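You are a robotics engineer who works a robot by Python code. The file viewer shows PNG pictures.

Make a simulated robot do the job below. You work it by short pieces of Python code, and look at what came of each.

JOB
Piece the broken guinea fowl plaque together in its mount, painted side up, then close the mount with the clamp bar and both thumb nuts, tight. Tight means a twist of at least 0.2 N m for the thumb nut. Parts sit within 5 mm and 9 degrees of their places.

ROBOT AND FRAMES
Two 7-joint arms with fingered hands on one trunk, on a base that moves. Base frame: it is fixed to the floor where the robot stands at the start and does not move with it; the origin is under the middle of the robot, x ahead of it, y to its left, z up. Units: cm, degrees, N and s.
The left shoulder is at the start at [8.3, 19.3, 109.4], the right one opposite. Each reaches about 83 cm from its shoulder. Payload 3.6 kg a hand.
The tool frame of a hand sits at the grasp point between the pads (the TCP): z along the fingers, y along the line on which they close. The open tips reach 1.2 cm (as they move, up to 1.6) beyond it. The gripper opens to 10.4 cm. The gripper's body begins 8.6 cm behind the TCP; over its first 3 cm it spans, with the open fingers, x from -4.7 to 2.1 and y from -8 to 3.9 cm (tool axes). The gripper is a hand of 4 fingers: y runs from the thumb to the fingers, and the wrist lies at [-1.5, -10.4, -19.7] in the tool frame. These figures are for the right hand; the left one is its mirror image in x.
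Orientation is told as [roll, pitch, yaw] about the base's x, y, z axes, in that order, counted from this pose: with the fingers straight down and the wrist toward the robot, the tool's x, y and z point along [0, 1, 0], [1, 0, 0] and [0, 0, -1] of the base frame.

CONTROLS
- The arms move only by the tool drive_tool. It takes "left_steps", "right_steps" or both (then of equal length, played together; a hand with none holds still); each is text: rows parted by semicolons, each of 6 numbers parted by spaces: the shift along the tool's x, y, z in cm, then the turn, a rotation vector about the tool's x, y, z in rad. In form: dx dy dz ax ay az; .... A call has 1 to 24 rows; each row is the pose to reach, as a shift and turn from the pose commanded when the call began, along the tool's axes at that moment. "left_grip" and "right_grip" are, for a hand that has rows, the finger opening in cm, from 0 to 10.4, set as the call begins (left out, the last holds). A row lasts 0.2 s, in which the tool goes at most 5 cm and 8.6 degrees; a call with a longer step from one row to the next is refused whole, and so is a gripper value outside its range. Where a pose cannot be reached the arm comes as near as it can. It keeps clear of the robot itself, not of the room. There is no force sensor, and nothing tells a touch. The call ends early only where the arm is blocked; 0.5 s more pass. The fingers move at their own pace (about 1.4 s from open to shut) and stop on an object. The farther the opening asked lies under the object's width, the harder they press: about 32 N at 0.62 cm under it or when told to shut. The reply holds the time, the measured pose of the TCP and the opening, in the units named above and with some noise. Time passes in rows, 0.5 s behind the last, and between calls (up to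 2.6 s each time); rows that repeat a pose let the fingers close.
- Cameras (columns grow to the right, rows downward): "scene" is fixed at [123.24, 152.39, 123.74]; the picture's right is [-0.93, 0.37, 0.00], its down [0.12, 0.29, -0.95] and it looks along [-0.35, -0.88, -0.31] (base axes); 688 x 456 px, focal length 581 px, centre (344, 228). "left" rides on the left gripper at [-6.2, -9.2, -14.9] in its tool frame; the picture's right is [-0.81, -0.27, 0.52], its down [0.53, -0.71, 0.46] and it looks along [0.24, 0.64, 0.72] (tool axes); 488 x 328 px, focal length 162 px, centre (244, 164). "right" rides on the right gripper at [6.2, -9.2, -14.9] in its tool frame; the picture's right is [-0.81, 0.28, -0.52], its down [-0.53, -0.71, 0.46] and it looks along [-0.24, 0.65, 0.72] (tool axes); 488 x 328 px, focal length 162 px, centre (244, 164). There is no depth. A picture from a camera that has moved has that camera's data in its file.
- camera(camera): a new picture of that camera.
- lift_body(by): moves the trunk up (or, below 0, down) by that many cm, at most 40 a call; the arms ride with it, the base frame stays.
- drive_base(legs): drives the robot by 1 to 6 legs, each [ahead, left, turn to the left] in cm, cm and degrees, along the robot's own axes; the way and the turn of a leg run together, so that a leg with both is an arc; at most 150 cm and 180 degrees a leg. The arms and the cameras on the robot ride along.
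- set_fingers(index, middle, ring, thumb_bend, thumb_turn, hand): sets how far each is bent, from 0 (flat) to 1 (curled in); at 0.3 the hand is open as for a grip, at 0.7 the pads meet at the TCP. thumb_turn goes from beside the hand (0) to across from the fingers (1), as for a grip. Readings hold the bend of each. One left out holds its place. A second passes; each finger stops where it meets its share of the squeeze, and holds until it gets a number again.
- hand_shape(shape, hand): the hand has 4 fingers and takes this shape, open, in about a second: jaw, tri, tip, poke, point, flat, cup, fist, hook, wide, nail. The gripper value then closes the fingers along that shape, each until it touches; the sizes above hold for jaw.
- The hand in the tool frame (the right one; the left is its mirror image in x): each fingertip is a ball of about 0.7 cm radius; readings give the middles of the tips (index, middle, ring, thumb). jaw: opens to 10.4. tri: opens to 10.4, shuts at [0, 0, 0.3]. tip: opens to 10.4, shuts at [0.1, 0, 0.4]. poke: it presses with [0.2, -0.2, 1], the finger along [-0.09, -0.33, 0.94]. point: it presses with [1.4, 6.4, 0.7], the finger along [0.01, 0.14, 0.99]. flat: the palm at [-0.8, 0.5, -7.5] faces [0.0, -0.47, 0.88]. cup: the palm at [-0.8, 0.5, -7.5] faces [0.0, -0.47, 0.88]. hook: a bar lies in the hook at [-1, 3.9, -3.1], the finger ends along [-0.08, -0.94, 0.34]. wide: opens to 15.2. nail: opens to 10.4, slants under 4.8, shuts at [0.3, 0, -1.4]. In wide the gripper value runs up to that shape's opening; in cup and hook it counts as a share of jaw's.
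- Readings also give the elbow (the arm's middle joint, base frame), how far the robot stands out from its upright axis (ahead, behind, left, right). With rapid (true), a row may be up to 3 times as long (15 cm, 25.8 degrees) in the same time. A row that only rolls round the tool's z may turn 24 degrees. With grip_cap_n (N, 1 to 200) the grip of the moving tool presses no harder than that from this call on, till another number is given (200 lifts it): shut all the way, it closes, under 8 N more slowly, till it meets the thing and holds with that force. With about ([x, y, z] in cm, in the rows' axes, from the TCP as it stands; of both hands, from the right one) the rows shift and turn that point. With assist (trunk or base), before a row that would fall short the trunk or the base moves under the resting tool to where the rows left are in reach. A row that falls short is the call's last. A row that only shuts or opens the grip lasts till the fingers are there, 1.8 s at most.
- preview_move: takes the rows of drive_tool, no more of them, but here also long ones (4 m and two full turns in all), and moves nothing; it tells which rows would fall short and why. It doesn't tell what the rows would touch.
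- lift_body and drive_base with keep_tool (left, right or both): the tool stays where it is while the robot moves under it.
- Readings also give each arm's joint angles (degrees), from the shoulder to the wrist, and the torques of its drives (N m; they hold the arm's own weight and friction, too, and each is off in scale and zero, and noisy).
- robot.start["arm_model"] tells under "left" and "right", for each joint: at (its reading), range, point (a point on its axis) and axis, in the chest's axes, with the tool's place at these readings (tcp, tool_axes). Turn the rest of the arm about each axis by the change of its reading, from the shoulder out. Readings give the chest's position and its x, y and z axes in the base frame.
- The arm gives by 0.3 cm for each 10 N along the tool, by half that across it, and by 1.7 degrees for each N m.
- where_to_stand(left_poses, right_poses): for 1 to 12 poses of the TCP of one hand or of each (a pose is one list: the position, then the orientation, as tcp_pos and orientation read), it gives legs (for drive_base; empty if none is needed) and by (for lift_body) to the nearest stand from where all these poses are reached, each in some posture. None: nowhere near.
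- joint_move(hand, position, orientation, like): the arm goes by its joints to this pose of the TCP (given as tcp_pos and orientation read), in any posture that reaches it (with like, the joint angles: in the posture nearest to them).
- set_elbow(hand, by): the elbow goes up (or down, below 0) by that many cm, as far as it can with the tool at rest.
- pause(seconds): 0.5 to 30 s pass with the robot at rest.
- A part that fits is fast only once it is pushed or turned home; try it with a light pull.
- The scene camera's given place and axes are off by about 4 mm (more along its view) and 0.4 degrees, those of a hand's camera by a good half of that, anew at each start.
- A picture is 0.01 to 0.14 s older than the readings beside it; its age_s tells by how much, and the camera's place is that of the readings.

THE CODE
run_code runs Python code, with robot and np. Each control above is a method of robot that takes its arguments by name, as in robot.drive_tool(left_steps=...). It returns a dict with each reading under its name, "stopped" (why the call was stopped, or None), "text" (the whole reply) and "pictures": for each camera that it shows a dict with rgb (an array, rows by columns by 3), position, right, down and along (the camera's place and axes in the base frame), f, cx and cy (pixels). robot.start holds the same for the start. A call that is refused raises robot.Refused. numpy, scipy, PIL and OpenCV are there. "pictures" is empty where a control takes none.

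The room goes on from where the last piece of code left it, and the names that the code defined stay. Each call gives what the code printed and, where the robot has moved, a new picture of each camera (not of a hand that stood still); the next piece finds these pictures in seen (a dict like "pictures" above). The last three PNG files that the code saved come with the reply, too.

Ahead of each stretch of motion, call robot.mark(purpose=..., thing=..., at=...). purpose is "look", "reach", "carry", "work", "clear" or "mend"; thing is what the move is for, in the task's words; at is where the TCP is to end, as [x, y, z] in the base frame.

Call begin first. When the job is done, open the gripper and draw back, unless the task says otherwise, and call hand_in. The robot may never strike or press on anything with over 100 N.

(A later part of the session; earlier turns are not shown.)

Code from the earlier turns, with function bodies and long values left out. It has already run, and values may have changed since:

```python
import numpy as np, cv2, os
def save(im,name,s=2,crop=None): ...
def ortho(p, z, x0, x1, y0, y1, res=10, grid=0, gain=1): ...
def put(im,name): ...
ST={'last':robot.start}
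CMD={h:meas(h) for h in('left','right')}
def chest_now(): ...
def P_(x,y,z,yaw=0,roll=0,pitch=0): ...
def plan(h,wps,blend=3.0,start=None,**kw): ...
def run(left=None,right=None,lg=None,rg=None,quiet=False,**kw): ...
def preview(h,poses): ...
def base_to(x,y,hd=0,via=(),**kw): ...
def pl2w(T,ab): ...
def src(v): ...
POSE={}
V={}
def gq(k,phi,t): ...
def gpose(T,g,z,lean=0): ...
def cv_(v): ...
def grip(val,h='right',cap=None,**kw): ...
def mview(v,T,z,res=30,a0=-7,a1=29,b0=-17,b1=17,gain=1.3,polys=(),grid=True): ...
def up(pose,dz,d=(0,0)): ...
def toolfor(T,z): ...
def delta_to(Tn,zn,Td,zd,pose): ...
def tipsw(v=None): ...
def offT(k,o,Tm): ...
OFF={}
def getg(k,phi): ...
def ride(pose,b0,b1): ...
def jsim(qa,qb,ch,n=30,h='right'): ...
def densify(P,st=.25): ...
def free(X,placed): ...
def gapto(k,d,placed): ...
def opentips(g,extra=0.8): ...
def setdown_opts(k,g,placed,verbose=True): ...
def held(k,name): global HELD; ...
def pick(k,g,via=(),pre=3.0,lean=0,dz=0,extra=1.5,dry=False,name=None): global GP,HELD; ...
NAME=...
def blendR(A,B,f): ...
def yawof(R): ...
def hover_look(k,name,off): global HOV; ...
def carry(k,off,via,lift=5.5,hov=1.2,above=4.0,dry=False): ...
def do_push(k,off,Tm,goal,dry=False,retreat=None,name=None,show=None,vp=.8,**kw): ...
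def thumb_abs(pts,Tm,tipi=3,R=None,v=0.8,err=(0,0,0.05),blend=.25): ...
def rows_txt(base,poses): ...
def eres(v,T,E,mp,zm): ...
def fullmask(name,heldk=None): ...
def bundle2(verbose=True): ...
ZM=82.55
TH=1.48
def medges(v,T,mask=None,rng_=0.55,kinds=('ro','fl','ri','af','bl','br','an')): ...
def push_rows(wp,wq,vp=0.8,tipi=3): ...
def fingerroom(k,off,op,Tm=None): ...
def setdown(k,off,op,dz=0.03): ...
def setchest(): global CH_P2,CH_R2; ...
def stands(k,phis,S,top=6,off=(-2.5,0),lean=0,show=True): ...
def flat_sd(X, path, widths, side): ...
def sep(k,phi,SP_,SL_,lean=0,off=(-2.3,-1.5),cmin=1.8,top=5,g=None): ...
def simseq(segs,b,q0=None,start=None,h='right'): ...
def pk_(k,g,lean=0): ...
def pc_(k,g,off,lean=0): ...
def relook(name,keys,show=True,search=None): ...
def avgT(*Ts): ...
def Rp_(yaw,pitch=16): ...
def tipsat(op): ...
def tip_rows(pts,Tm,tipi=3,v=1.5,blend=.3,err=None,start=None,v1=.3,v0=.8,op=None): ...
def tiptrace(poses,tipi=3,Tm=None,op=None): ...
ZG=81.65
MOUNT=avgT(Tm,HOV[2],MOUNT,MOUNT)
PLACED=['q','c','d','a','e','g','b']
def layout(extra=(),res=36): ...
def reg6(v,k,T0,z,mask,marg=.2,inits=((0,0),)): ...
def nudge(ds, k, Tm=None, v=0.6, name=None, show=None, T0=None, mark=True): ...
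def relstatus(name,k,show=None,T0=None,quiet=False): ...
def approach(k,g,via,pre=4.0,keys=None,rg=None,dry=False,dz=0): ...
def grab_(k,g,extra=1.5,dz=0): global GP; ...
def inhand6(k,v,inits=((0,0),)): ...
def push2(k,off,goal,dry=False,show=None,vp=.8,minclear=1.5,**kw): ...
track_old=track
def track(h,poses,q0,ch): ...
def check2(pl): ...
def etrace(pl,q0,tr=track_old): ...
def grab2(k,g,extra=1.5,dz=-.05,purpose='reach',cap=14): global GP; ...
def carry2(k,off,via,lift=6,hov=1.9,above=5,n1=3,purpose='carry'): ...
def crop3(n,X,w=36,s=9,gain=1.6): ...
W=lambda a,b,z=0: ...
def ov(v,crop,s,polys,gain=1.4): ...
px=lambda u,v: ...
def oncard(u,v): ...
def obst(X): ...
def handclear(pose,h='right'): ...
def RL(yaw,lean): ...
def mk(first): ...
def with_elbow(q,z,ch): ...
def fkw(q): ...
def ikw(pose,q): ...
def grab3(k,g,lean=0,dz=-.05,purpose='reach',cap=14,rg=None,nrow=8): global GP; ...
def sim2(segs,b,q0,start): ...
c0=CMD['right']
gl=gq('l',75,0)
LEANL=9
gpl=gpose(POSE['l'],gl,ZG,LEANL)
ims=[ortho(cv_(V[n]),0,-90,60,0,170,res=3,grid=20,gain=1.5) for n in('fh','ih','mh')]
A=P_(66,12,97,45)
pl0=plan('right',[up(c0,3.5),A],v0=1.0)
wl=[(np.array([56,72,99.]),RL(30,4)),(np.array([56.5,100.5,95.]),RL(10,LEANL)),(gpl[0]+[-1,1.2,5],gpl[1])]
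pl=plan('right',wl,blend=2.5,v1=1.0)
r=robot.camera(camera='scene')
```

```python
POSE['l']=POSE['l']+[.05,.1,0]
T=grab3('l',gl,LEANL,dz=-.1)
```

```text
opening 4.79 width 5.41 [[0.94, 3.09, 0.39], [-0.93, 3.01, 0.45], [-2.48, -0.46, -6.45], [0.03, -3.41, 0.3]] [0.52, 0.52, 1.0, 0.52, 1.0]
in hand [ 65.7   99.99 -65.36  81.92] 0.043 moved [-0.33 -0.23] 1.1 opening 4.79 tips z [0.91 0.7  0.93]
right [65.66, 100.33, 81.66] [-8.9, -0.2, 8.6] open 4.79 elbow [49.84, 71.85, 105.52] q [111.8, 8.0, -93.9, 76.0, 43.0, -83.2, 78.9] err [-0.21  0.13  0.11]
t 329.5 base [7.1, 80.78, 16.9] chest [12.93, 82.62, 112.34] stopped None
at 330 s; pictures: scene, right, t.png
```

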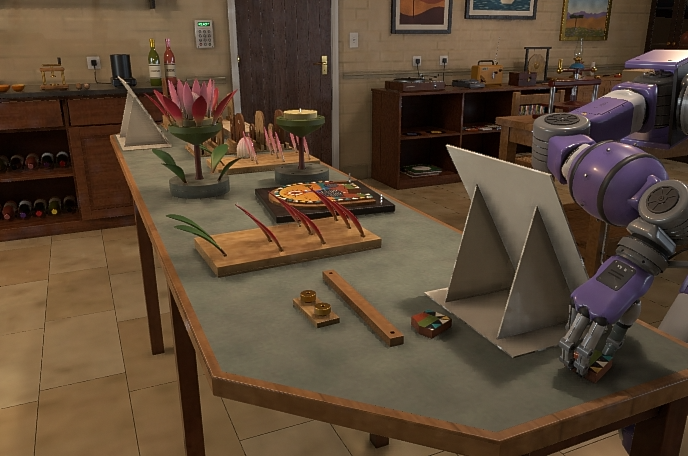

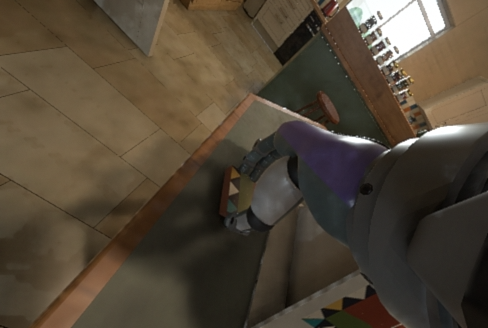

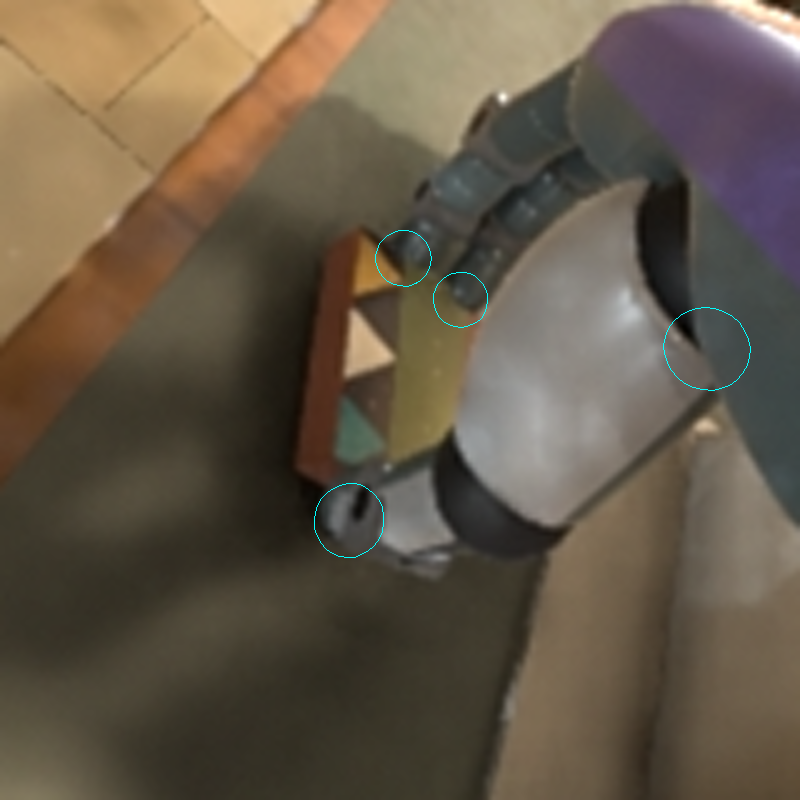

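```python
B=tuple(ST['last']['robot x, y, heading']);c0=CMD['right'];ch=chest_now();q0=np.array(ST['last']['right_joint angles'],float)
Mb=(np.array([55,48,98.]),RL(50,LEANL))
wb=[(c0[0]+[-.6,.8,5],c0[1]),(np.array([57,100.5,95.]),RL(10,LEANL)),(np.array([56.5,72,99.]),RL(30,LEANL)),Mb]
plb=plan('right',wb,blend=2.5,v0=1.2,v1=1.5);check2(plb);qM=track_old('right',plb,q0,ch)[0][-1]
for s in(4.4,4.7,5.0): fingerroom('l',(-s,0.0,0),5.7);fingerroom('l',(-s,.3,0),5.7)
offl=(-4.8,.15,0);sdl=toolfor(offT('l',offl,MOUNT),ZM+TH);print(sdl[0],yawof(sdl[1]))
def thumbpose(a,b,yaw,pitch=14,op=5.7,z=.85):
    R=Rp_(yaw,pitch);return np.r_[pl2w(MOUNT,np.array([a,b])),ZM+z]-R@np.array([0,-op/2-.85,.3]),R
gk=gq('k',-177,0.1);gpk=gpose(POSE['k'],gk,ZG);sdk=pc_('k',gk,(-3.6,.27))
for Bn in[(42,65,12),(40,64,5),(38,63,5)]:
    M1=ride(Mb,B,Bn);print(Bn,M1[0].round(),round(yawof(M1[1])))
    q,cur=sim2([('place',[(np.array([66,14,94.]),RL(62,LEANL)),up(sdl,5),sdl]),('push',[up(sdl,2),thumbpose(-5.8,3.4,60),thumbpose(-.5,3.3,60)]),('reach',[up(thumbpose(-.9,3.3,60),4),P_(68,18,97,70),P_(87,42,99,95),P_(86,68,96,112),up(gpk,6),gpk]),('carry1',[up(gpk,6),P_(87,68,96,100),P_(92,46,98,30),P_(86,22,97,-50)]),('carry2',[P_(70,6,90,-115),up(sdk[1],3.5),sdk[1]]),('push',[(sdk[1][0]+[0,0,.8],Rp_(-183,-15)),(sdk[1][0]+[3.6,0,.8],Rp_(-183,-15))])],Bn,qM,M1)
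```

```text
ikerr 0.01 {'table': 4.3, 'mount': 26.2, 'A': 52.5, 'B': 62.3, 'petals': 22.5, 'card': 3.4} [118. 113. -75. 117. 108. -63. -33.] min|q6| 63.0
ikerr 0.01 {'table': 4.3, 'mount': 26.2, 'A': 52.5, 'B': 62.3, 'petals': 22.5, 'card': 3.4} [122. 112. -78. 117. 107. -65. -33.] min|q6| 63.0
finger room [2.92 1.75 0.09] [[-3.5, -0.2], [-2.3, 7.1], [-0.7, 6.6]] shard gap 0.29
finger room [2.92 1.75 0.09] [[-3.5, 0.1], [-2.3, 7.4], [-0.7, 6.9]] shard gap 0.33
finger room [3.22 2.05 0.39] [[-3.8, -0.2], [-2.6, 7.1], [-1.0, 6.6]] shard gap 0.58
finger room [3.22 2.05 0.39] [[-3.8, 0.1], [-2.6, 7.4], [-1.0, 6.9]] shard gap 0.62
finger room [3.52 2.35 0.69] [[-4.1, -0.2], [-2.9, 7.1], [-1.3, 6.6]] shard gap 0.88
finger room [3.52 2.35 0.69] [[-4.1, 0.1], [-2.9, 7.4], [-1.3, 6.9]] shard gap 0.92
[57.92 12.04 83.77] 70.77620936516858
(42, 65, 12) [87. 28. 98.] 45
  place   rows 11 err 0.0 petals 7.5 q [ 121.  145. -105.   92.  128.  -84. -122.] marg [39.  1. 42. 27. 33. 17. 50.] |q6| 66.0 elz 111
  push    rows 6 err 0.0 A 11.2 q [ 124.  139. -108.   86.  140.  -87. -110.] marg [46.  2. 39. 52. 24. 25. 51.] |q6| 86.0 elz 110
  reach   rows 23 err 0.0 petals -0.3 q [ 95.  23. -76. 102.  87. -67. -35.] marg [49.  7. 43. 30. 23. 26. 64.] |q6| 67.0 elz 98
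  carry1  rows 26 err 0.0 petals 0.8 q [ 99. 112. -61. 128.  64. -84.  82.] marg [65. 35. 73. 10. 64. 31. 90.] |q6| 68.0 elz 116
  carry2  rows 19 err 0.0 A 3.5 q [ 103.  119. -100.   82.   87.  -98.  154.] marg [67. 22. 47. 15. 77. 12. 18.] |q6| 85.0 elz 115
  push    rows 5 err 0.0 A 3.5 q [108. 123. -97.  85.  90. -92. 155.] marg [62. 20. 48. 57. 74. 18. 17.] |q6| 92.0 elz 114
(40, 64, 5) [80. 22. 98.] 38
  place   rows 9 err 0.0 petals 8.6 q [ 133.  138. -104.   98.  119.  -87. -110.] marg [37.  9. 43. 28. 40. 24. 62.] |q6| 66.0 elz 107
  push    rows 6 err 0.0 A 11.2 q [ 136.  131. -109.   91.  131.  -87.  -98.] marg [34.  8. 38. 46. 33. 24. 64.] |q6| 87.0 elz 106
  reach   rows 23 err 0.0 card 3.4 q [112.  12. -95.  89. 105. -54. -45.] marg [35. 15. 42. 33. 32. 22. 76.] |q6| 54.0 elz 105
  carry1  rows 26 err 0.0 card 3.9 q [139.  92. -96. 123.  59. -96.  81.] marg [30. 35. 51. 16. 51. 19. 91.] |q6| 56.0 elz 112
  carry2  rows 19 err 0.0 A 3.5 q [ 114.  108. -100.   84.   82. -108.  160.] marg [31. 37. 44. 19. 82.  1. 12.] |q6| 97.0 elz 112
  push    rows 5 err 0.0 A 3.5 q [ 119.  113.  -98.   87.   85. -101.  162.] marg [51. 30. 47. 54. 79.  9. 10.] |q6| 100.0 elz 111
(38, 63, 5) [78. 21. 98.] 38
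  place   rows 9 err 0.0 petals 9.3 q [ 132.  135. -105.  100.  120.  -84. -107.] marg [38. 11. 42. 28. 40. 27. 65.] |q6| 66.0 elz 107
  push    rows 6 err 0.0 A 11.2 q [ 136.  129. -110.   93.  132.  -84.  -96.] marg [34. 10. 37. 44. 32. 28. 67.] |q6| 84.0 elz 106
  reach   rows 23 err 0.0 card 3.4 q [112.   9. -94.  82. 108. -56. -49.] marg [36. 17. 41. 35. 31. 24. 78.] |q6| 56.0 elz 105
  carry1  rows 26 err 0.0 card 3.9 q [ 142.   88. -100.  120.   59.  -95.   83.] marg [28. 32. 47. 20. 50. 20. 89.] |q6| 56.0 elz 112
  carry2  rows 19 err 0.0 A 3.5 q [ 111.  106.  -97.   84.   84. -108.  162.] marg [29. 40. 42. 22. 80.  1. 10.] |q6| 97.0 elz 112
  push    rows 5 err 0.0 A 3.5 q [ 115.  110.  -96.   87.   87. -100.  165.] marg [55. 33. 50. 54. 77.  9.  7.] |q6| 99.0 elz 112
at 330 s; pictures: none, as the robot has not moved
```

```python
assert 'every row' in preview('right',plb)
robot.mark(purpose='carry',thing=NAME['l'],at=sdl[0].round(1).tolist())
run(right=plb[:3],quiet=True);print(ST['last']['right_opening'])
assert ST['last']['right_opening']>4.4
run(right=plb[3:]);print(ST['last']['right_opening'],ST['last']['right_fingertips'])
assert ST['last']['right_opening']>4.4
base_to(40.3,64.3,7);setchest()
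vial=[(66,14,94,62,-LEANL,0)]
pl=carry('l',offl,vial,lift=0,hov=1.9,above=5,dry=True);check2(pl)
```

```text
4.79
right [55.09, 48.13, 98.07] [-8.9, 0.2, 50.0] open 4.75 elbow [20.24, 33.18, 111.14] q [124.3, 111.9, -78.1, 116.8, 106.5, -66.5, -32.0] err [0.09 0.13 0.07]
t 333.9 base [7.1, 80.78, 16.9] chest [13.02, 82.57, 111.9] stopped None
4.75 [[0.94, 3.09, 0.39], [-0.93, 3.01, 0.45], [-2.48, -0.46, -6.45], [0.03, -3.41, 0.3]]
left [68.42, 110.66, 122.16] [0.0, -0.4, 7.4] open 10.35 elbow [43.94, 115.18, 116.49] q [11.0, 96.0, 84.3, 101.7, 98.5, -114.4, 19.6] err [0. 0. 0.]
right [81.83, 24.02, 97.98] [-9.0, -0.2, 40.3] open 4.75 elbow [44.59, 15.63, 111.2] q [124.3, 112.1, -78.3, 117.0, 106.5, -66.0, -32.0] err [0. 0. 0.]
t 336.8 base [39.56, 63.97, 7.2] chest [46.18, 65.03, 111.96] stopped None
[  6.7    0.22 111.96] 32.16098868028692
check right rows 10 ikerr 0.02 minclear (2.8, 'mount', 14) row 9 end (2.8, 'mount', 14) q [ 105.  137. -101.   98.  140.  -74. -124.] elbow [ 33.  20. 117.]
every row is in reach set-down [57.92 12.04 83.77] 40 -> 71
ikerr 0.02 {'table': 6.4, 'mount': 2.8, 'A': 15.1, 'B': 28.1, 'petals': 8.2, 'card': 17.3} [ 105.  137. -101.   98.  140.  -74. -124.] min|q6| 65.0
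ikerr 0.02 {'table': 6.4, 'mount': 2.8, 'A': 15.1, 'B': 28.1, 'petals': 8.2, 'card': 17.3} [ 134.  141.  -99.   98.  119.  -93. -108.] min|q6| 67.0
at 337 s; pictures: scene, right, left
```

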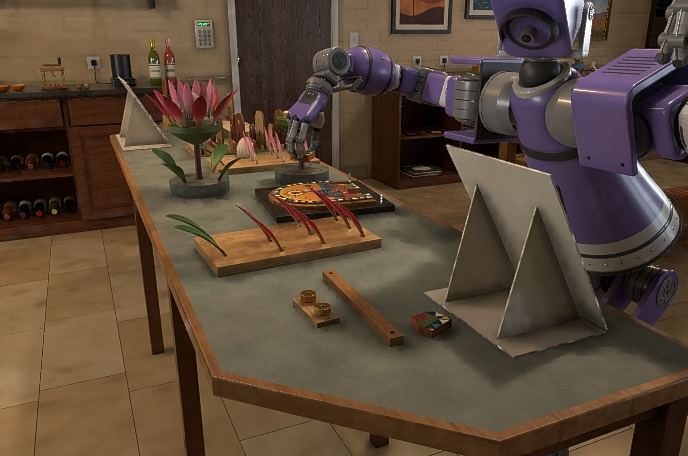

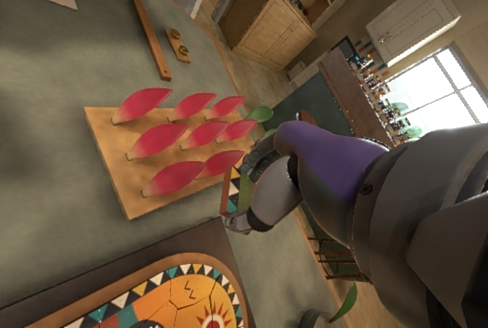

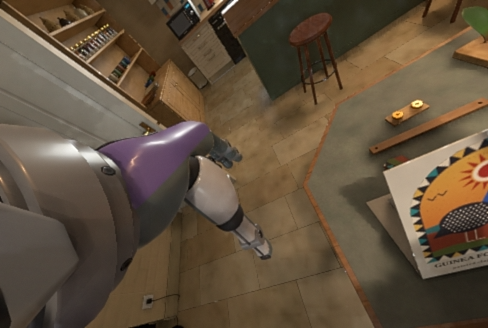

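```python
carry('l',offl,vial,lift=0,hov=1.9,above=5);x6,bot=inhand6('l',V['lh']);print((bot[:,2]-ZM).round(2),ST['last']['right_fingertips'])
vc=cv_(V['lh']);put(mview(vc,HOV[2],ZM,40,-8,8,-14,14,polys=[np.array([[-4.5,-14.5],[-4.5,14.5]]),np.array([[0,-10.5],[0,10.5]])],gain=2),'o1.png')
```

```text
check right rows 10 ikerr 0.02 minclear (2.8, 'mount', 14) row 9 end (2.8, 'mount', 14) q [ 105.  137. -101.   98.  140.  -74. -124.] elbow [ 33.  20. 117.]
every row is in reach set-down [57.92 12.04 83.77] 40 -> 71
right [57.75, 12.18, 85.56] [-8.7, -0.3, 70.9] open 4.75 elbow [31.2, 21.83, 105.59] q [132.6, 140.8, -97.7, 97.9, 120.2, -92.8, -108.2] err [-0.17  0.14 -0.11]
t 339.2 base [39.59, 63.95, 7.2] chest [46.28, 64.98, 111.05] stopped None
mount [60.63  8.38 -3.02] {'ro': (15, 0.01), 'af': (9, 0.04), 'bl': (8, -0.0)}
hover: pred [-4.95  0.27 -0.04] seen [-5.05  0.17  0.35] 0.015 height 1.79 opening 4.75 want (-4.8, 0.15, 0)
    q [-0.15 -0.13 -0.58] 0.1 was (0.1, 0.03, 0)
    c [-0.18 -0.19 -0.34] 0.07 was (0.08, -0.02, 0.1)
    a [-0.25  0.04  1.45] 0.08 was (0, 0.15, 2.2)
    g [-0.11 -0.26 -0.23] 0.06 was (0.12, -0.1, 0)
    b [-0.09 -0.11 -0.82] 0.04 was (0.12, 0.05, -0.8)
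    o [-0.18 -0.05  2.56] 0.25 was (0.1, 0.02, 2.7)
    m [-0.25 -0.04  0.55] 0.11 was (-0.04, 0.07, 0.9)
    i [-0.06 -0.12  2.2 ] 0.16 was (0.18, -0.07, 2.2)
    n [ 0.03 -0.12 -0.72] 0.07 was (0.25, 0.02, -0.4)
    h [-0.16 -0.12  0.7 ] 0.16 was (0.04, -0.02, 0.6)
    p [ 0.02 -0.13  1.47] 0.1 was (0.23, -0.03, 1.7)
    f [-0.05 -0.06  0.65] 0.03 was (0.25, 0.03, 0.1)
pred [58.08 12.06] -3.1 85.82
0.017 [58.04 12.03 -1.78 85.7   1.3   1.08]
[1.66 1.61 1.57 1.61 1.65 1.78] [[0.94, 3.09, 0.39], [-0.93, 3.01, 0.45], [-2.48, -0.46, -6.45], [0.03, -3.41, 0.3]]
at 339 s; pictures: scene, right, t.png, o1.png
```

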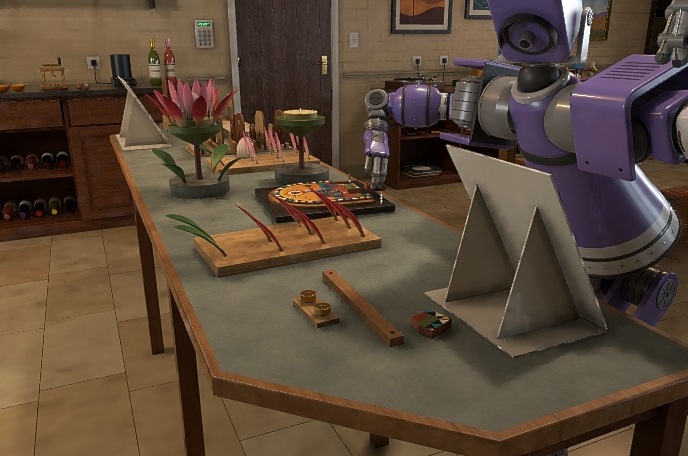

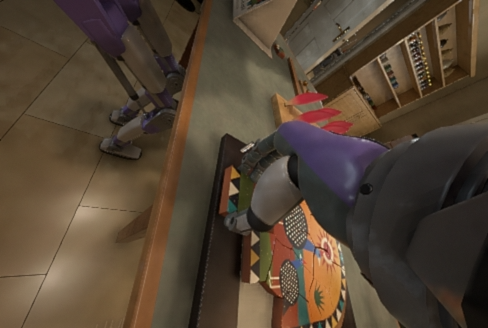

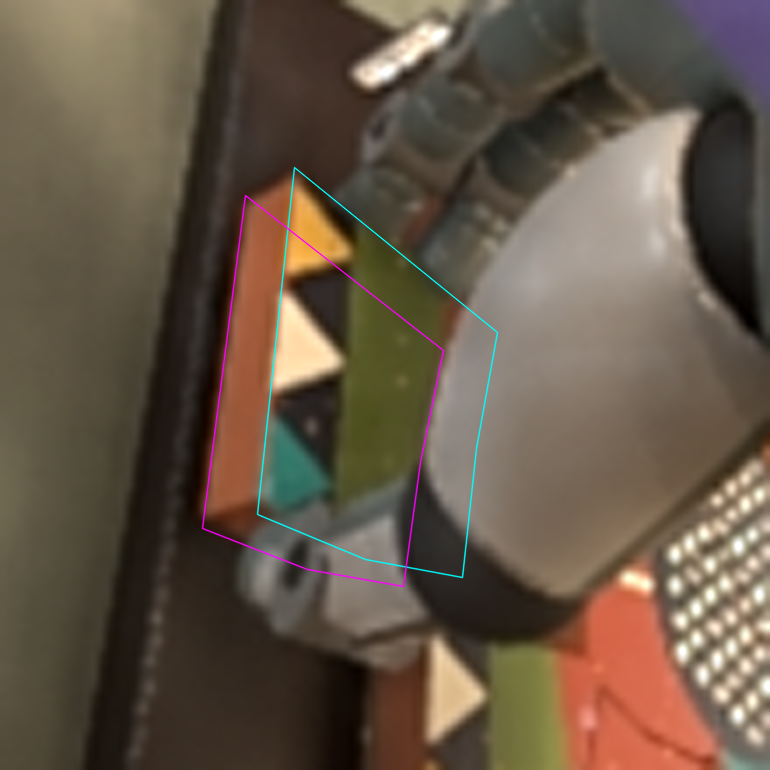

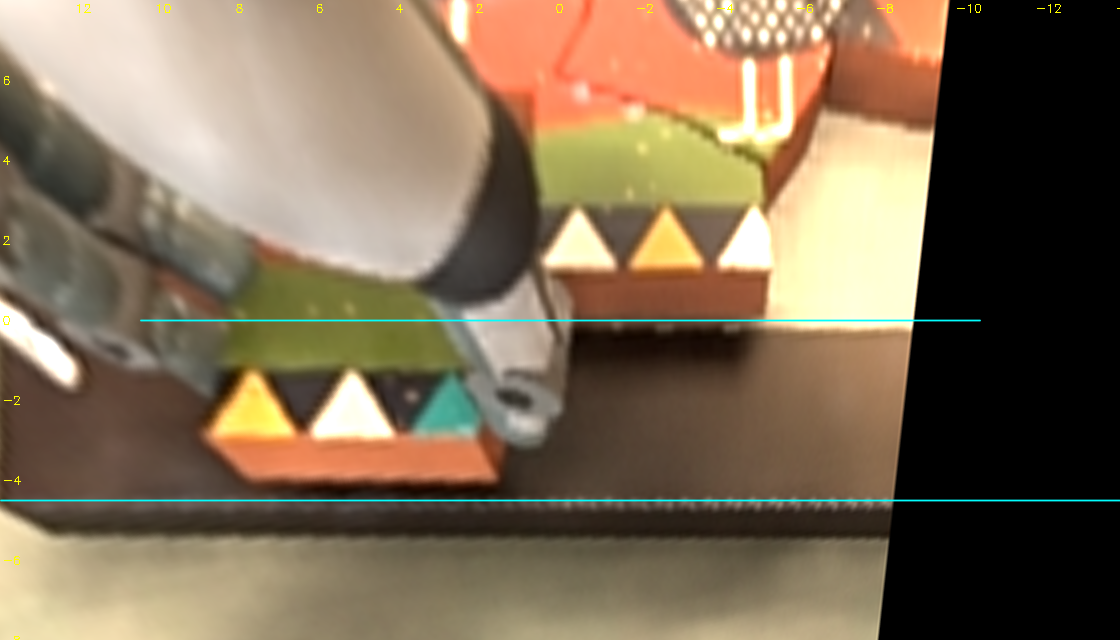

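```python
T,zc,Tm=HOV
tg=delta_to(T,zc,offT('l',(-5.0,.62,0),Tm),ZM+TH+.02,CMD['right'])
robot.mark(purpose='carry',thing=NAME['l'],at=tg[0].round(1).tolist())
run(right=plan('right',[up(tg,.8),tg],v=.8,v1=.45,blend=.5));grip(5.7,quiet=True)
Tr,o=relstatus('ls','l',T0=(-4.8,.75,0),show=(-7,9,-10,13));ol=o['l']
pl=push2('l',ol,(-2.0,.36,0),dry=True,hop=True,yaw=-12,pitch=14,over=.1)
```

```text
right [57.95, 12.56, 83.84] [-8.6, -0.2, 70.3] open 4.75 elbow [31.03, 22.05, 105.11] q [133.6, 141.4, -100.7, 98.7, 118.9, -90.5, -108.6] err [-0.05  0.08 -0.06]
t 340.3 base [39.59, 63.95, 7.2] chest [46.28, 64.98, 111.05] stopped None
tips [[0.85, 3.49, 0.41], [-0.88, 3.42, 0.41], [-2.54, -0.59, -6.07], [0.04, -3.69, 0.29]]
mount [60.71  8.36 -2.77] {'ro': (9, -0.04), 'af': (8, 0.06), 'bl': (8, -0.01)}
frame from neighbours [60.48  8.3  -3.32]
  q rel [ 0.06  0.01 -0.82] rim [-0.16 -0.27 -1.37] 0.12 was [0.1  0.03 0.  ]
  c rel [ 0.03 -0.02  0.13] rim [-0.25 -0.28 -0.43] 0.08 was [ 0.08 -0.02  0.1 ]
  a rel [-0.04  0.2   1.83] rim [-0.24 -0.03  1.27] 0.07 was [0.   0.15 2.2 ]
  g rel [ 0.12 -0.11  0.56] rim [-0.13 -0.33  0.01] 0.08 was [ 0.12 -0.1   0.  ]
  b rel [ 0.16  0.03 -0.26] rim [-0.14 -0.17 -0.81] 0.06 was [ 0.12  0.05 -0.8 ]
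  o rel [0.03 0.07 2.51] rim [-0.15 -0.11  1.96] 0.28 was [0.1  0.02 2.7 ]
  m rel [-0.03  0.08  0.75] rim [-0.26 -0.1   0.19] 0.11 was [-0.04  0.07  0.9 ]
  i rel [ 0.18 -0.01  2.43] rim [-0.08 -0.17  1.88] 0.17 was [ 0.18 -0.07  2.2 ]
  n rel [ 0.27 -0.03 -1.15] rim [-0.03 -0.17 -1.7 ] 0.09 was [ 0.25  0.02 -0.4 ]
  h rel [ 0.06 -0.02  0.6 ] rim [-0.15 -0.15  0.05] 0.14 was [ 0.04 -0.02  0.6 ]
  p rel [ 0.27 -0.04  1.49] rim [ 0.01 -0.16  0.93] 0.11 was [ 0.23 -0.03  1.7 ]
  f rel [0.22 0.01 0.57] rim [-0.03 -0.08  0.01] 0.03 was [0.25 0.03 0.1 ]
  l rel [-4.84  0.64  0.26] rim [-5.02  0.6  -0.29] 0.02 was [9 9 9]
thumb [-3.83  0.56] 1.03
push l ball [-5.54  4.19] -> [-2.6   3.91] contact angle 6 thumb now [-3.94  0.44] err [-0.03  0.02 -0.  ]
check right rows 14 ikerr 0.01 minclear (0.6, 'mount', 14) row 8 end (0.6, 'mount', 14) q [ 110.  134. -106.   94.  150.  -77. -113.] elbow [ 34.  19. 113.]
every row is in reach
{'table': 4.2, 'mount': 0.6, 'A': 13.3, 'B': 31.1, 'petals': 13.0, 'card': 17.3}
[[-3.9, 0.4, 2.9], [-2.6, 7.5, 2.7], [-1.0, 7.0, 3.0]]
[[-4.5, 1.5, 2.9], [-2.8, 8.5, 3.3], [-1.2, 7.9, 3.5]]
[[-5.1, 2.6, 2.9], [-3.0, 9.5, 3.8], [-1.4, 8.8, 3.9]]
[[-5.5, 3.6, 2.9], [-3.1, 10.2, 4.3], [-1.6, 9.4, 4.3]]
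[[-5.9, 4.2, 2.9], [-3.2, 10.7, 4.6], [-1.8, 9.9, 4.5]]
[[-5.9, 4.2, 1.7], [-3.2, 10.7, 3.3], [-1.8, 9.9, 3.3]]
[[-5.9, 4.2, 0.9], [-3.2, 10.7, 2.5], [-1.8, 9.9, 2.5]]
[[-5.2, 4.1, 0.9], [-2.6, 10.7, 2.5], [-1.1, 9.8, 2.5]]
[[-4.5, 4.1, 0.9], [-1.9, 10.6, 2.5], [-0.4, 9.7, 2.5]]
[[-3.8, 4.0, 0.9], [-1.2, 10.5, 2.5], [0.3, 9.7, 2.5]]
[[-3.3, 4.0, 0.9], [-0.7, 10.5, 2.5], [0.8, 9.6, 2.5]]
[[-2.9, 3.9, 0.9], [-0.2, 10.5, 2.5], [1.2, 9.6, 2.5]]
[[-2.6, 3.9, 0.9], [0.0, 10.4, 2.5], [1.5, 9.5, 2.5]]
[[-2.6, 3.9, 0.9], [0.0, 10.4, 2.5], [1.5, 9.5, 2.5]]
at 342 s; pictures: scene, right, o1.png
```

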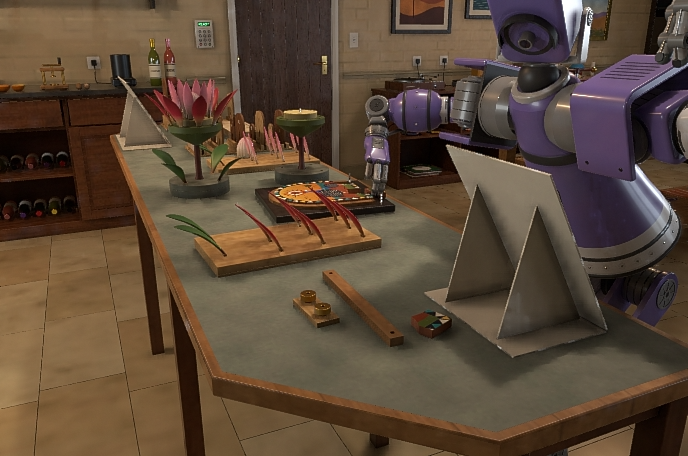

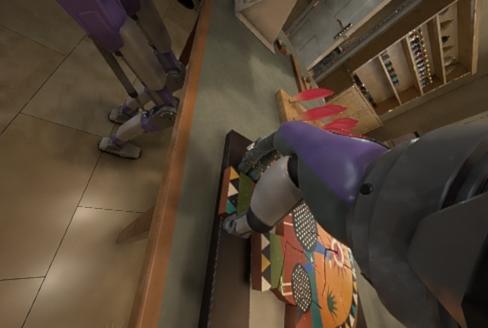

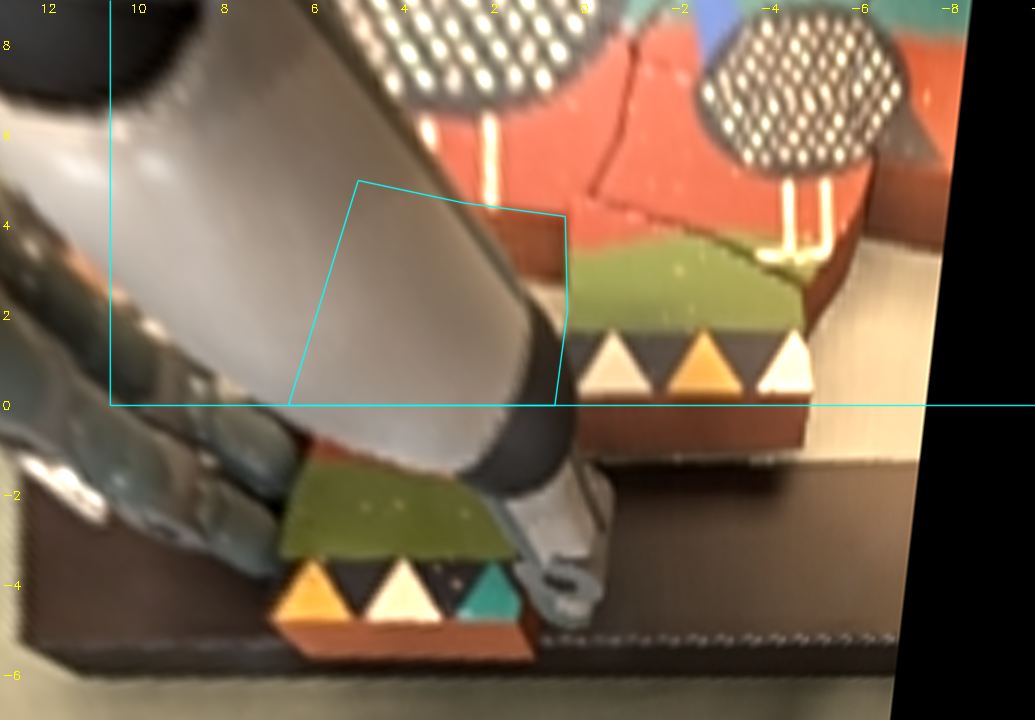

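```python
Tr,o=push2('l',ol,(-2.3,.42,0),hop=True,yaw=-22,pitch=14,over=.1,show=(-7,9,-10,13))
```

```text
push l ball [-5.54  4.15] -> [-2.9   3.94] contact angle 5 thumb now [-3.94  0.44] err [-0.03  0.02 -0.  ]
check right rows 13 ikerr 0.01 minclear (0.6, 'mount', 14) row 8 end (0.6, 'mount', 14) q [ 111.  138. -107.   97.  151.  -70. -108.] elbow [ 32.  21. 113.]
every row is in reach
{'table': 4.2, 'mount': 0.6, 'A': 15.4, 'B': 30.9, 'petals': 13.2, 'card': 17.3}
right [60.31, 15.14, 84.51] [0.3, -14.1, 48.4] open 5.69 elbow [30.46, 21.97, 106.49] q [130.8, 141.8, -106.1, 96.7, 133.9, -80.1, -94.3] err [-0.05  0.1  -0.07]
t 344.4 base [39.59, 63.95, 7.2] chest [46.28, 65.13, 111.66] stopped None
mount [60.64  8.21 -3.16] {'bl': (14, -0.0)}
frame from neighbours [60.44  8.19 -3.33]
  b rel [ 0.18  0.04 -0.21] rim [-0.05 -0.03 -0.38] 0.05 was [ 0.12  0.05 -0.8 ]
  o rel [0.   0.09 3.27] rim [-0.19  0.03  3.09] 0.29 was [0.1  0.02 2.7 ]
  m rel [-0.03  0.07  0.91] rim [-0.24  0.01  0.73] 0.12 was [-0.04  0.07  0.9 ]
  i rel [0.17 0.   2.96] rim [-0.05 -0.05  2.78] 0.16 was [ 0.18 -0.07  2.2 ]
  n rel [ 0.27 -0.02 -0.7 ] rim [ 0.04 -0.07 -0.88] 0.07 was [ 0.25  0.02 -0.4 ]
  h rel [ 0.04 -0.03  0.59] rim [-0.15 -0.07  0.42] 0.11 was [ 0.04 -0.02  0.6 ]
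  p rel [ 0.26 -0.05  1.63] rim [ 0.05 -0.09  1.45] 0.11 was [ 0.23 -0.03  1.7 ]
  j rel [ 0.1   0.02 -0.73] rim [-0.08 -0.02 -0.9 ] 0.03 was [ 0.13  0.03 -0.4 ]
  f rel [0.22 0.04 2.2 ] rim [0.01 0.01 2.03] 0.07 was [0.25 0.03 0.1 ]
  l rel [-2.2   0.42 -1.52] rim [-2.4   0.39 -1.7 ] 0.04 was [9 9 9]
thumb [-2.74  4.2 ] 0.78
at 344 s; pictures: scene, right, o1.png
```

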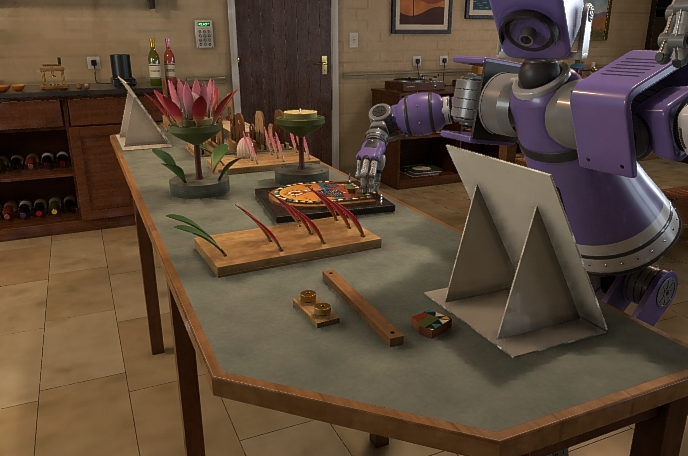

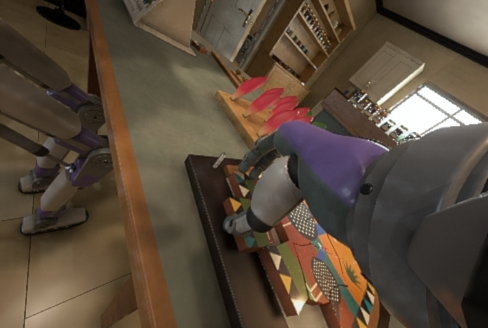

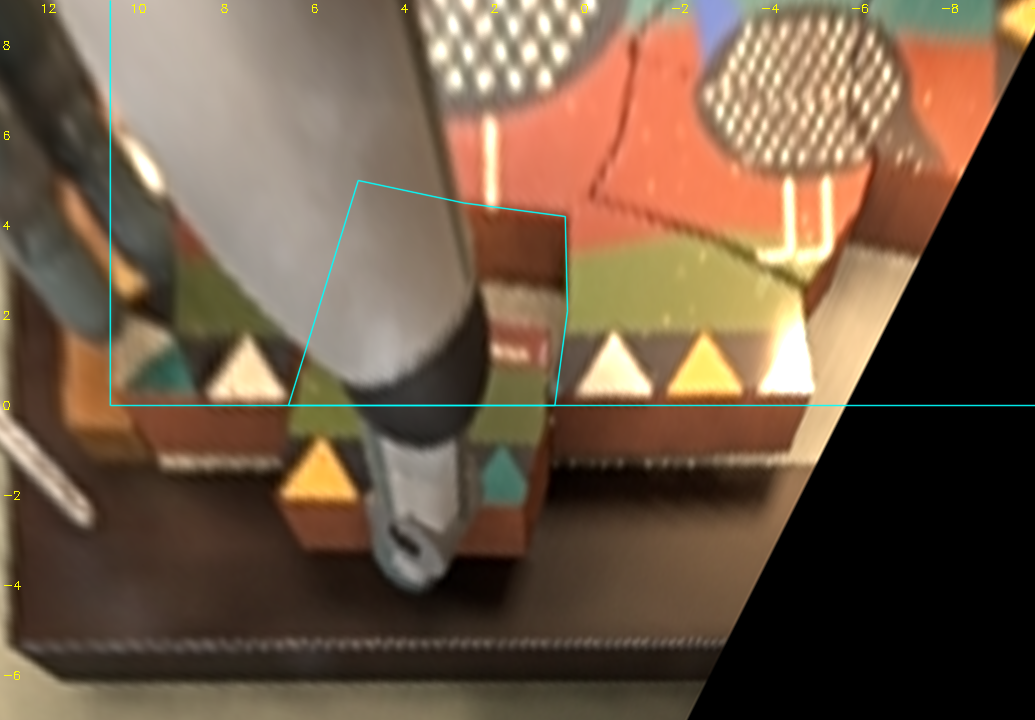

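```python
Tr,o=nudge([(1.0,-.17),(2.34,-.46)],'l',T0=(0.1,0,0),show=(-7,9,-10,13))
```

```text
right [62.62, 14.47, 84.63] [0.3, -14.2, 48.3] open 5.68 elbow [32.23, 21.03, 106.29] q [131.7, 138.0, -106.5, 94.7, 134.1, -78.9, -92.9] err [-0.05  0.02  0.05]
t 345.9 base [39.59, 63.95, 7.2] chest [46.27, 65.14, 111.66] stopped None
mount [60.71  8.32 -3.25] {'ro': (11, -0.0), 'bl': (19, 0.01)}
frame from neighbours [60.4   8.25 -3.16]
  g rel [ 0.13 -0.13  0.12] rim [-0.17 -0.19  0.22] 0.09 was [ 0.12 -0.1   0.  ]
  b rel [ 0.14  0.01 -0.96] rim [-0.16 -0.05 -0.86] 0.04 was [ 0.12  0.05 -0.8 ]
  o rel [0.04 0.08 3.47] rim [-0.28  0.02  3.56] 0.17 was [0.1  0.02 2.7 ]
  m rel [-0.01  0.06  0.74] rim [-0.32 -0.    0.83] 0.08 was [-0.04  0.07  0.9 ]
  i rel [ 0.18 -0.02  2.42] rim [-0.13 -0.09  2.52] 0.14 was [ 0.18 -0.07  2.2 ]
  n rel [ 0.26 -0.03 -1.2 ] rim [-0.04 -0.1  -1.11] 0.08 was [ 0.25  0.02 -0.4 ]
  h rel [ 0.08 -0.02  0.6 ] rim [-0.24 -0.09  0.69] 0.08 was [ 0.04 -0.02  0.6 ]
  p rel [ 0.27 -0.03  1.78] rim [-0.03 -0.11  1.87] 0.29 was [ 0.23 -0.03  1.7 ]
  j rel [ 0.16  0.02 -1.24] rim [-0.17 -0.06 -1.15] 0.02 was [ 0.13  0.03 -0.4 ]
  f rel [0.19 0.02 0.66] rim [-0.12 -0.06  0.75] 0.08 was [0.25 0.03 0.1 ]
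  l rel [0.16 0.09 0.85] rim [-0.16  0.01  0.94] 0.03 was [9 9 9]
thumb [-0.34  3.62] 0.89
at 346 s; pictures: scene, right, o1.png
```

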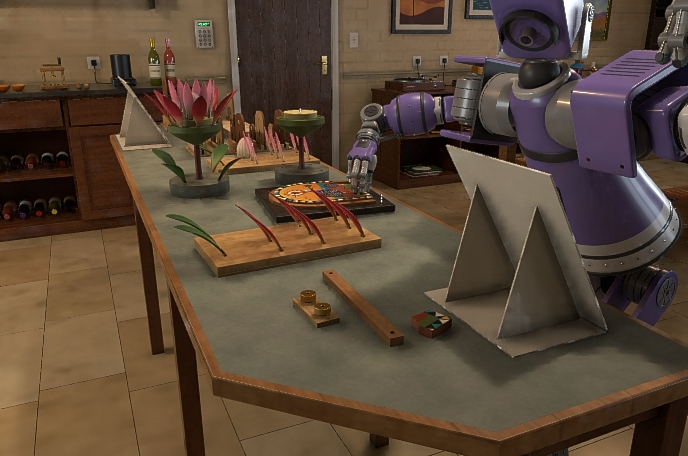

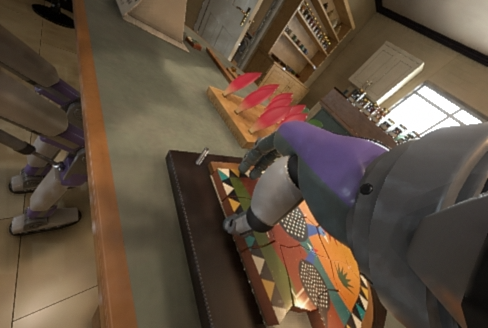

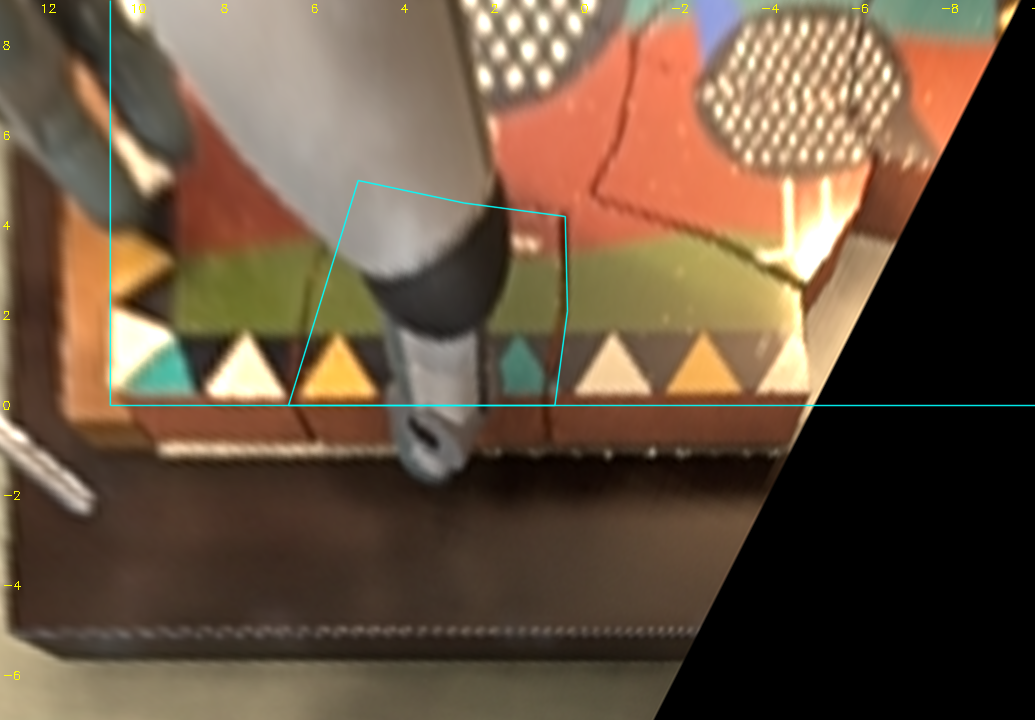

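```python
PLACED.append('l');OFF['l']=(.16,.07,.8);OFF['f']=(.22,.02,.5);OFF['j']=(.14,.02,-.7)
c0=CMD['right'];ch=chest_now();q0=np.array(ST['last']['right_joint angles'],float);gpk=gpose(POSE['k'],gk,ZG)
viak=[up(c0,.3,(-.35,0)),up(c0,4,(-.3,0)),P_(69,19,97,65),P_(86,42,99,92),P_(86,68,96,112)]
pl=approach('k',gk,viak,pre=5,dry=True);etrace(pl+[gpk],q0);check2(pl+[gpk])
```

```text
check right rows 22 ikerr 0.02 minclear (2.2, 'mount', 14) row 0 end (4.5, 'card', 9) q [113.  16. -86.  95. 103. -61. -38.] elbow [ 81.  44. 106.]
every row is in reach
[(2.2, 'mount', 14), (5.3, 'mount', 14), (8.8, 'mount', 14), (12.2, 'mount', 14), (12.0, 'petals', 11), (10.0, 'petals', 11), (9.2, 'petals', 11), (9.0, 'petals', 11), (8.0, 'petals', 14), (8.0, 'petals', 14), (8.6, 'petals', 14), (8.6, 'petals', 14), (8.3, 'petals', 14), (9.0, 'petals', 14), (11.4, 'petals', 14), (10.8, 'card', 12), (10.3, 'card', 0), (9.4, 'card', 9), (7.5, 'card', 7), (6.1, 'card', 7), (5.1, 'card', 9), (4.5, 'card', 9)]
   0 [62. 14. 86.] [ 130.  139. -104.   95.  135.  -80.  -92.] [ 32.  21. 107.] (15.7, 'mount', 1) 0.0
   3 [68. 18. 95.] [119. 128. -82. 105. 132. -85. -78.] [ 37.  18. 112.] (17.2, 'card', 7) 0.0
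   6 [76. 28. 98.] [115. 110. -72. 113. 130. -83. -64.] [ 46.  15. 113.] (17.2, 'card', 7) 0.0
   9 [84. 39. 99.] [115.  85. -67. 109. 125. -83. -55.] [ 60.  16. 111.] (17.2, 'card', 7) 0.0
   12 [86. 52. 98.] [116.  64. -69. 109. 119. -80. -46.] [ 70.  22. 110.] (15.0, 'petals', 2) 0.0
   15 [86. 65. 96.] [117.  41. -73. 103. 114. -76. -42.] [ 78.  31. 109.] (11.2, 'petals', 4) 0.0
   18 [83. 76. 90.] [113.  25. -79.  99. 105. -68. -38.] [ 81.  39. 106.] (7.8, 'petals', 4) 0.0
   21 [80. 81. 87.] [110.  16. -83.  95. 100. -64. -37.] [ 81.  44. 105.] (5.9, 'petals', 4) 0.0
   22 [80. 81. 82.] [106.  16. -86.  93.  97. -61. -41.] [ 80.  44. 102.] (3.4, 'petals', 4) 0.0
ikerr 0.02 {'table': 2.4, 'mount': 2.2, 'A': 13.9, 'B': 26.7, 'petals': 4.5, 'card': 3.4} [108.  16. -89.  93. 100. -58. -41.] min|q6| 58.0
ikerr 0.01 {'table': 2.4, 'mount': 2.2, 'A': 13.9, 'B': 26.7, 'petals': 3.4, 'card': 3.4} [106.  16. -86.  93.  97. -61. -41.] min|q6| 61.0
at 346 s; pictures: scene
```

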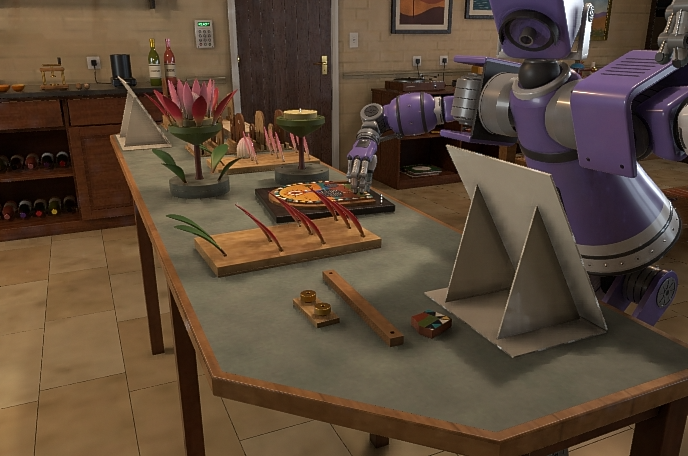

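```python
approach('k',gk,viak,pre=5,keys=['k'])
ch=chest_now();gpk=gpose(POSE['k'],gk,ZG);etrace(plan('right',[gpk]),ST['last']['right_joint angles']);print(handclear(gpk))
save(np.clip(src(V['k0'])*1.3,0,255).astype(np.uint8),'t.png',2.5)
```

```text
check right rows 22 ikerr 0.02 minclear (2.2, 'mount', 14) row 0 end (4.5, 'card', 9) q [113.  16. -86.  95. 103. -61. -38.] elbow [ 81.  44. 106.]
every row is in reach
right [80.21, 81.26, 86.77] [0.0, -0.2, 117.8] open 5.7 elbow [80.95, 44.23, 104.93] q [111.3, 15.8, -84.3, 94.6, 101.4, -62.7, -37.5] err [-0.07  0.19  0.12]
t 350.8 base [39.59, 63.95, 7.2] chest [46.21, 65.05, 111.72] stopped None
k [ 80.15  81.29 -65.21  81.92] 0.019 change [-0.16  0.06 -0.06]
   0 [80. 81. 85.] [110.  16. -85.  94. 100. -62. -39.] [ 81.  44. 104.] (5.5, 'petals', 4) 0.0
   2 [80. 81. 82.] [107.  15. -87.  93.  98. -59. -41.] [ 80.  44. 103.] (3.9, 'petals', 4) 0.0
(3.3, 9)
at 351 s; pictures: scene, right, o1.png, t.png
```

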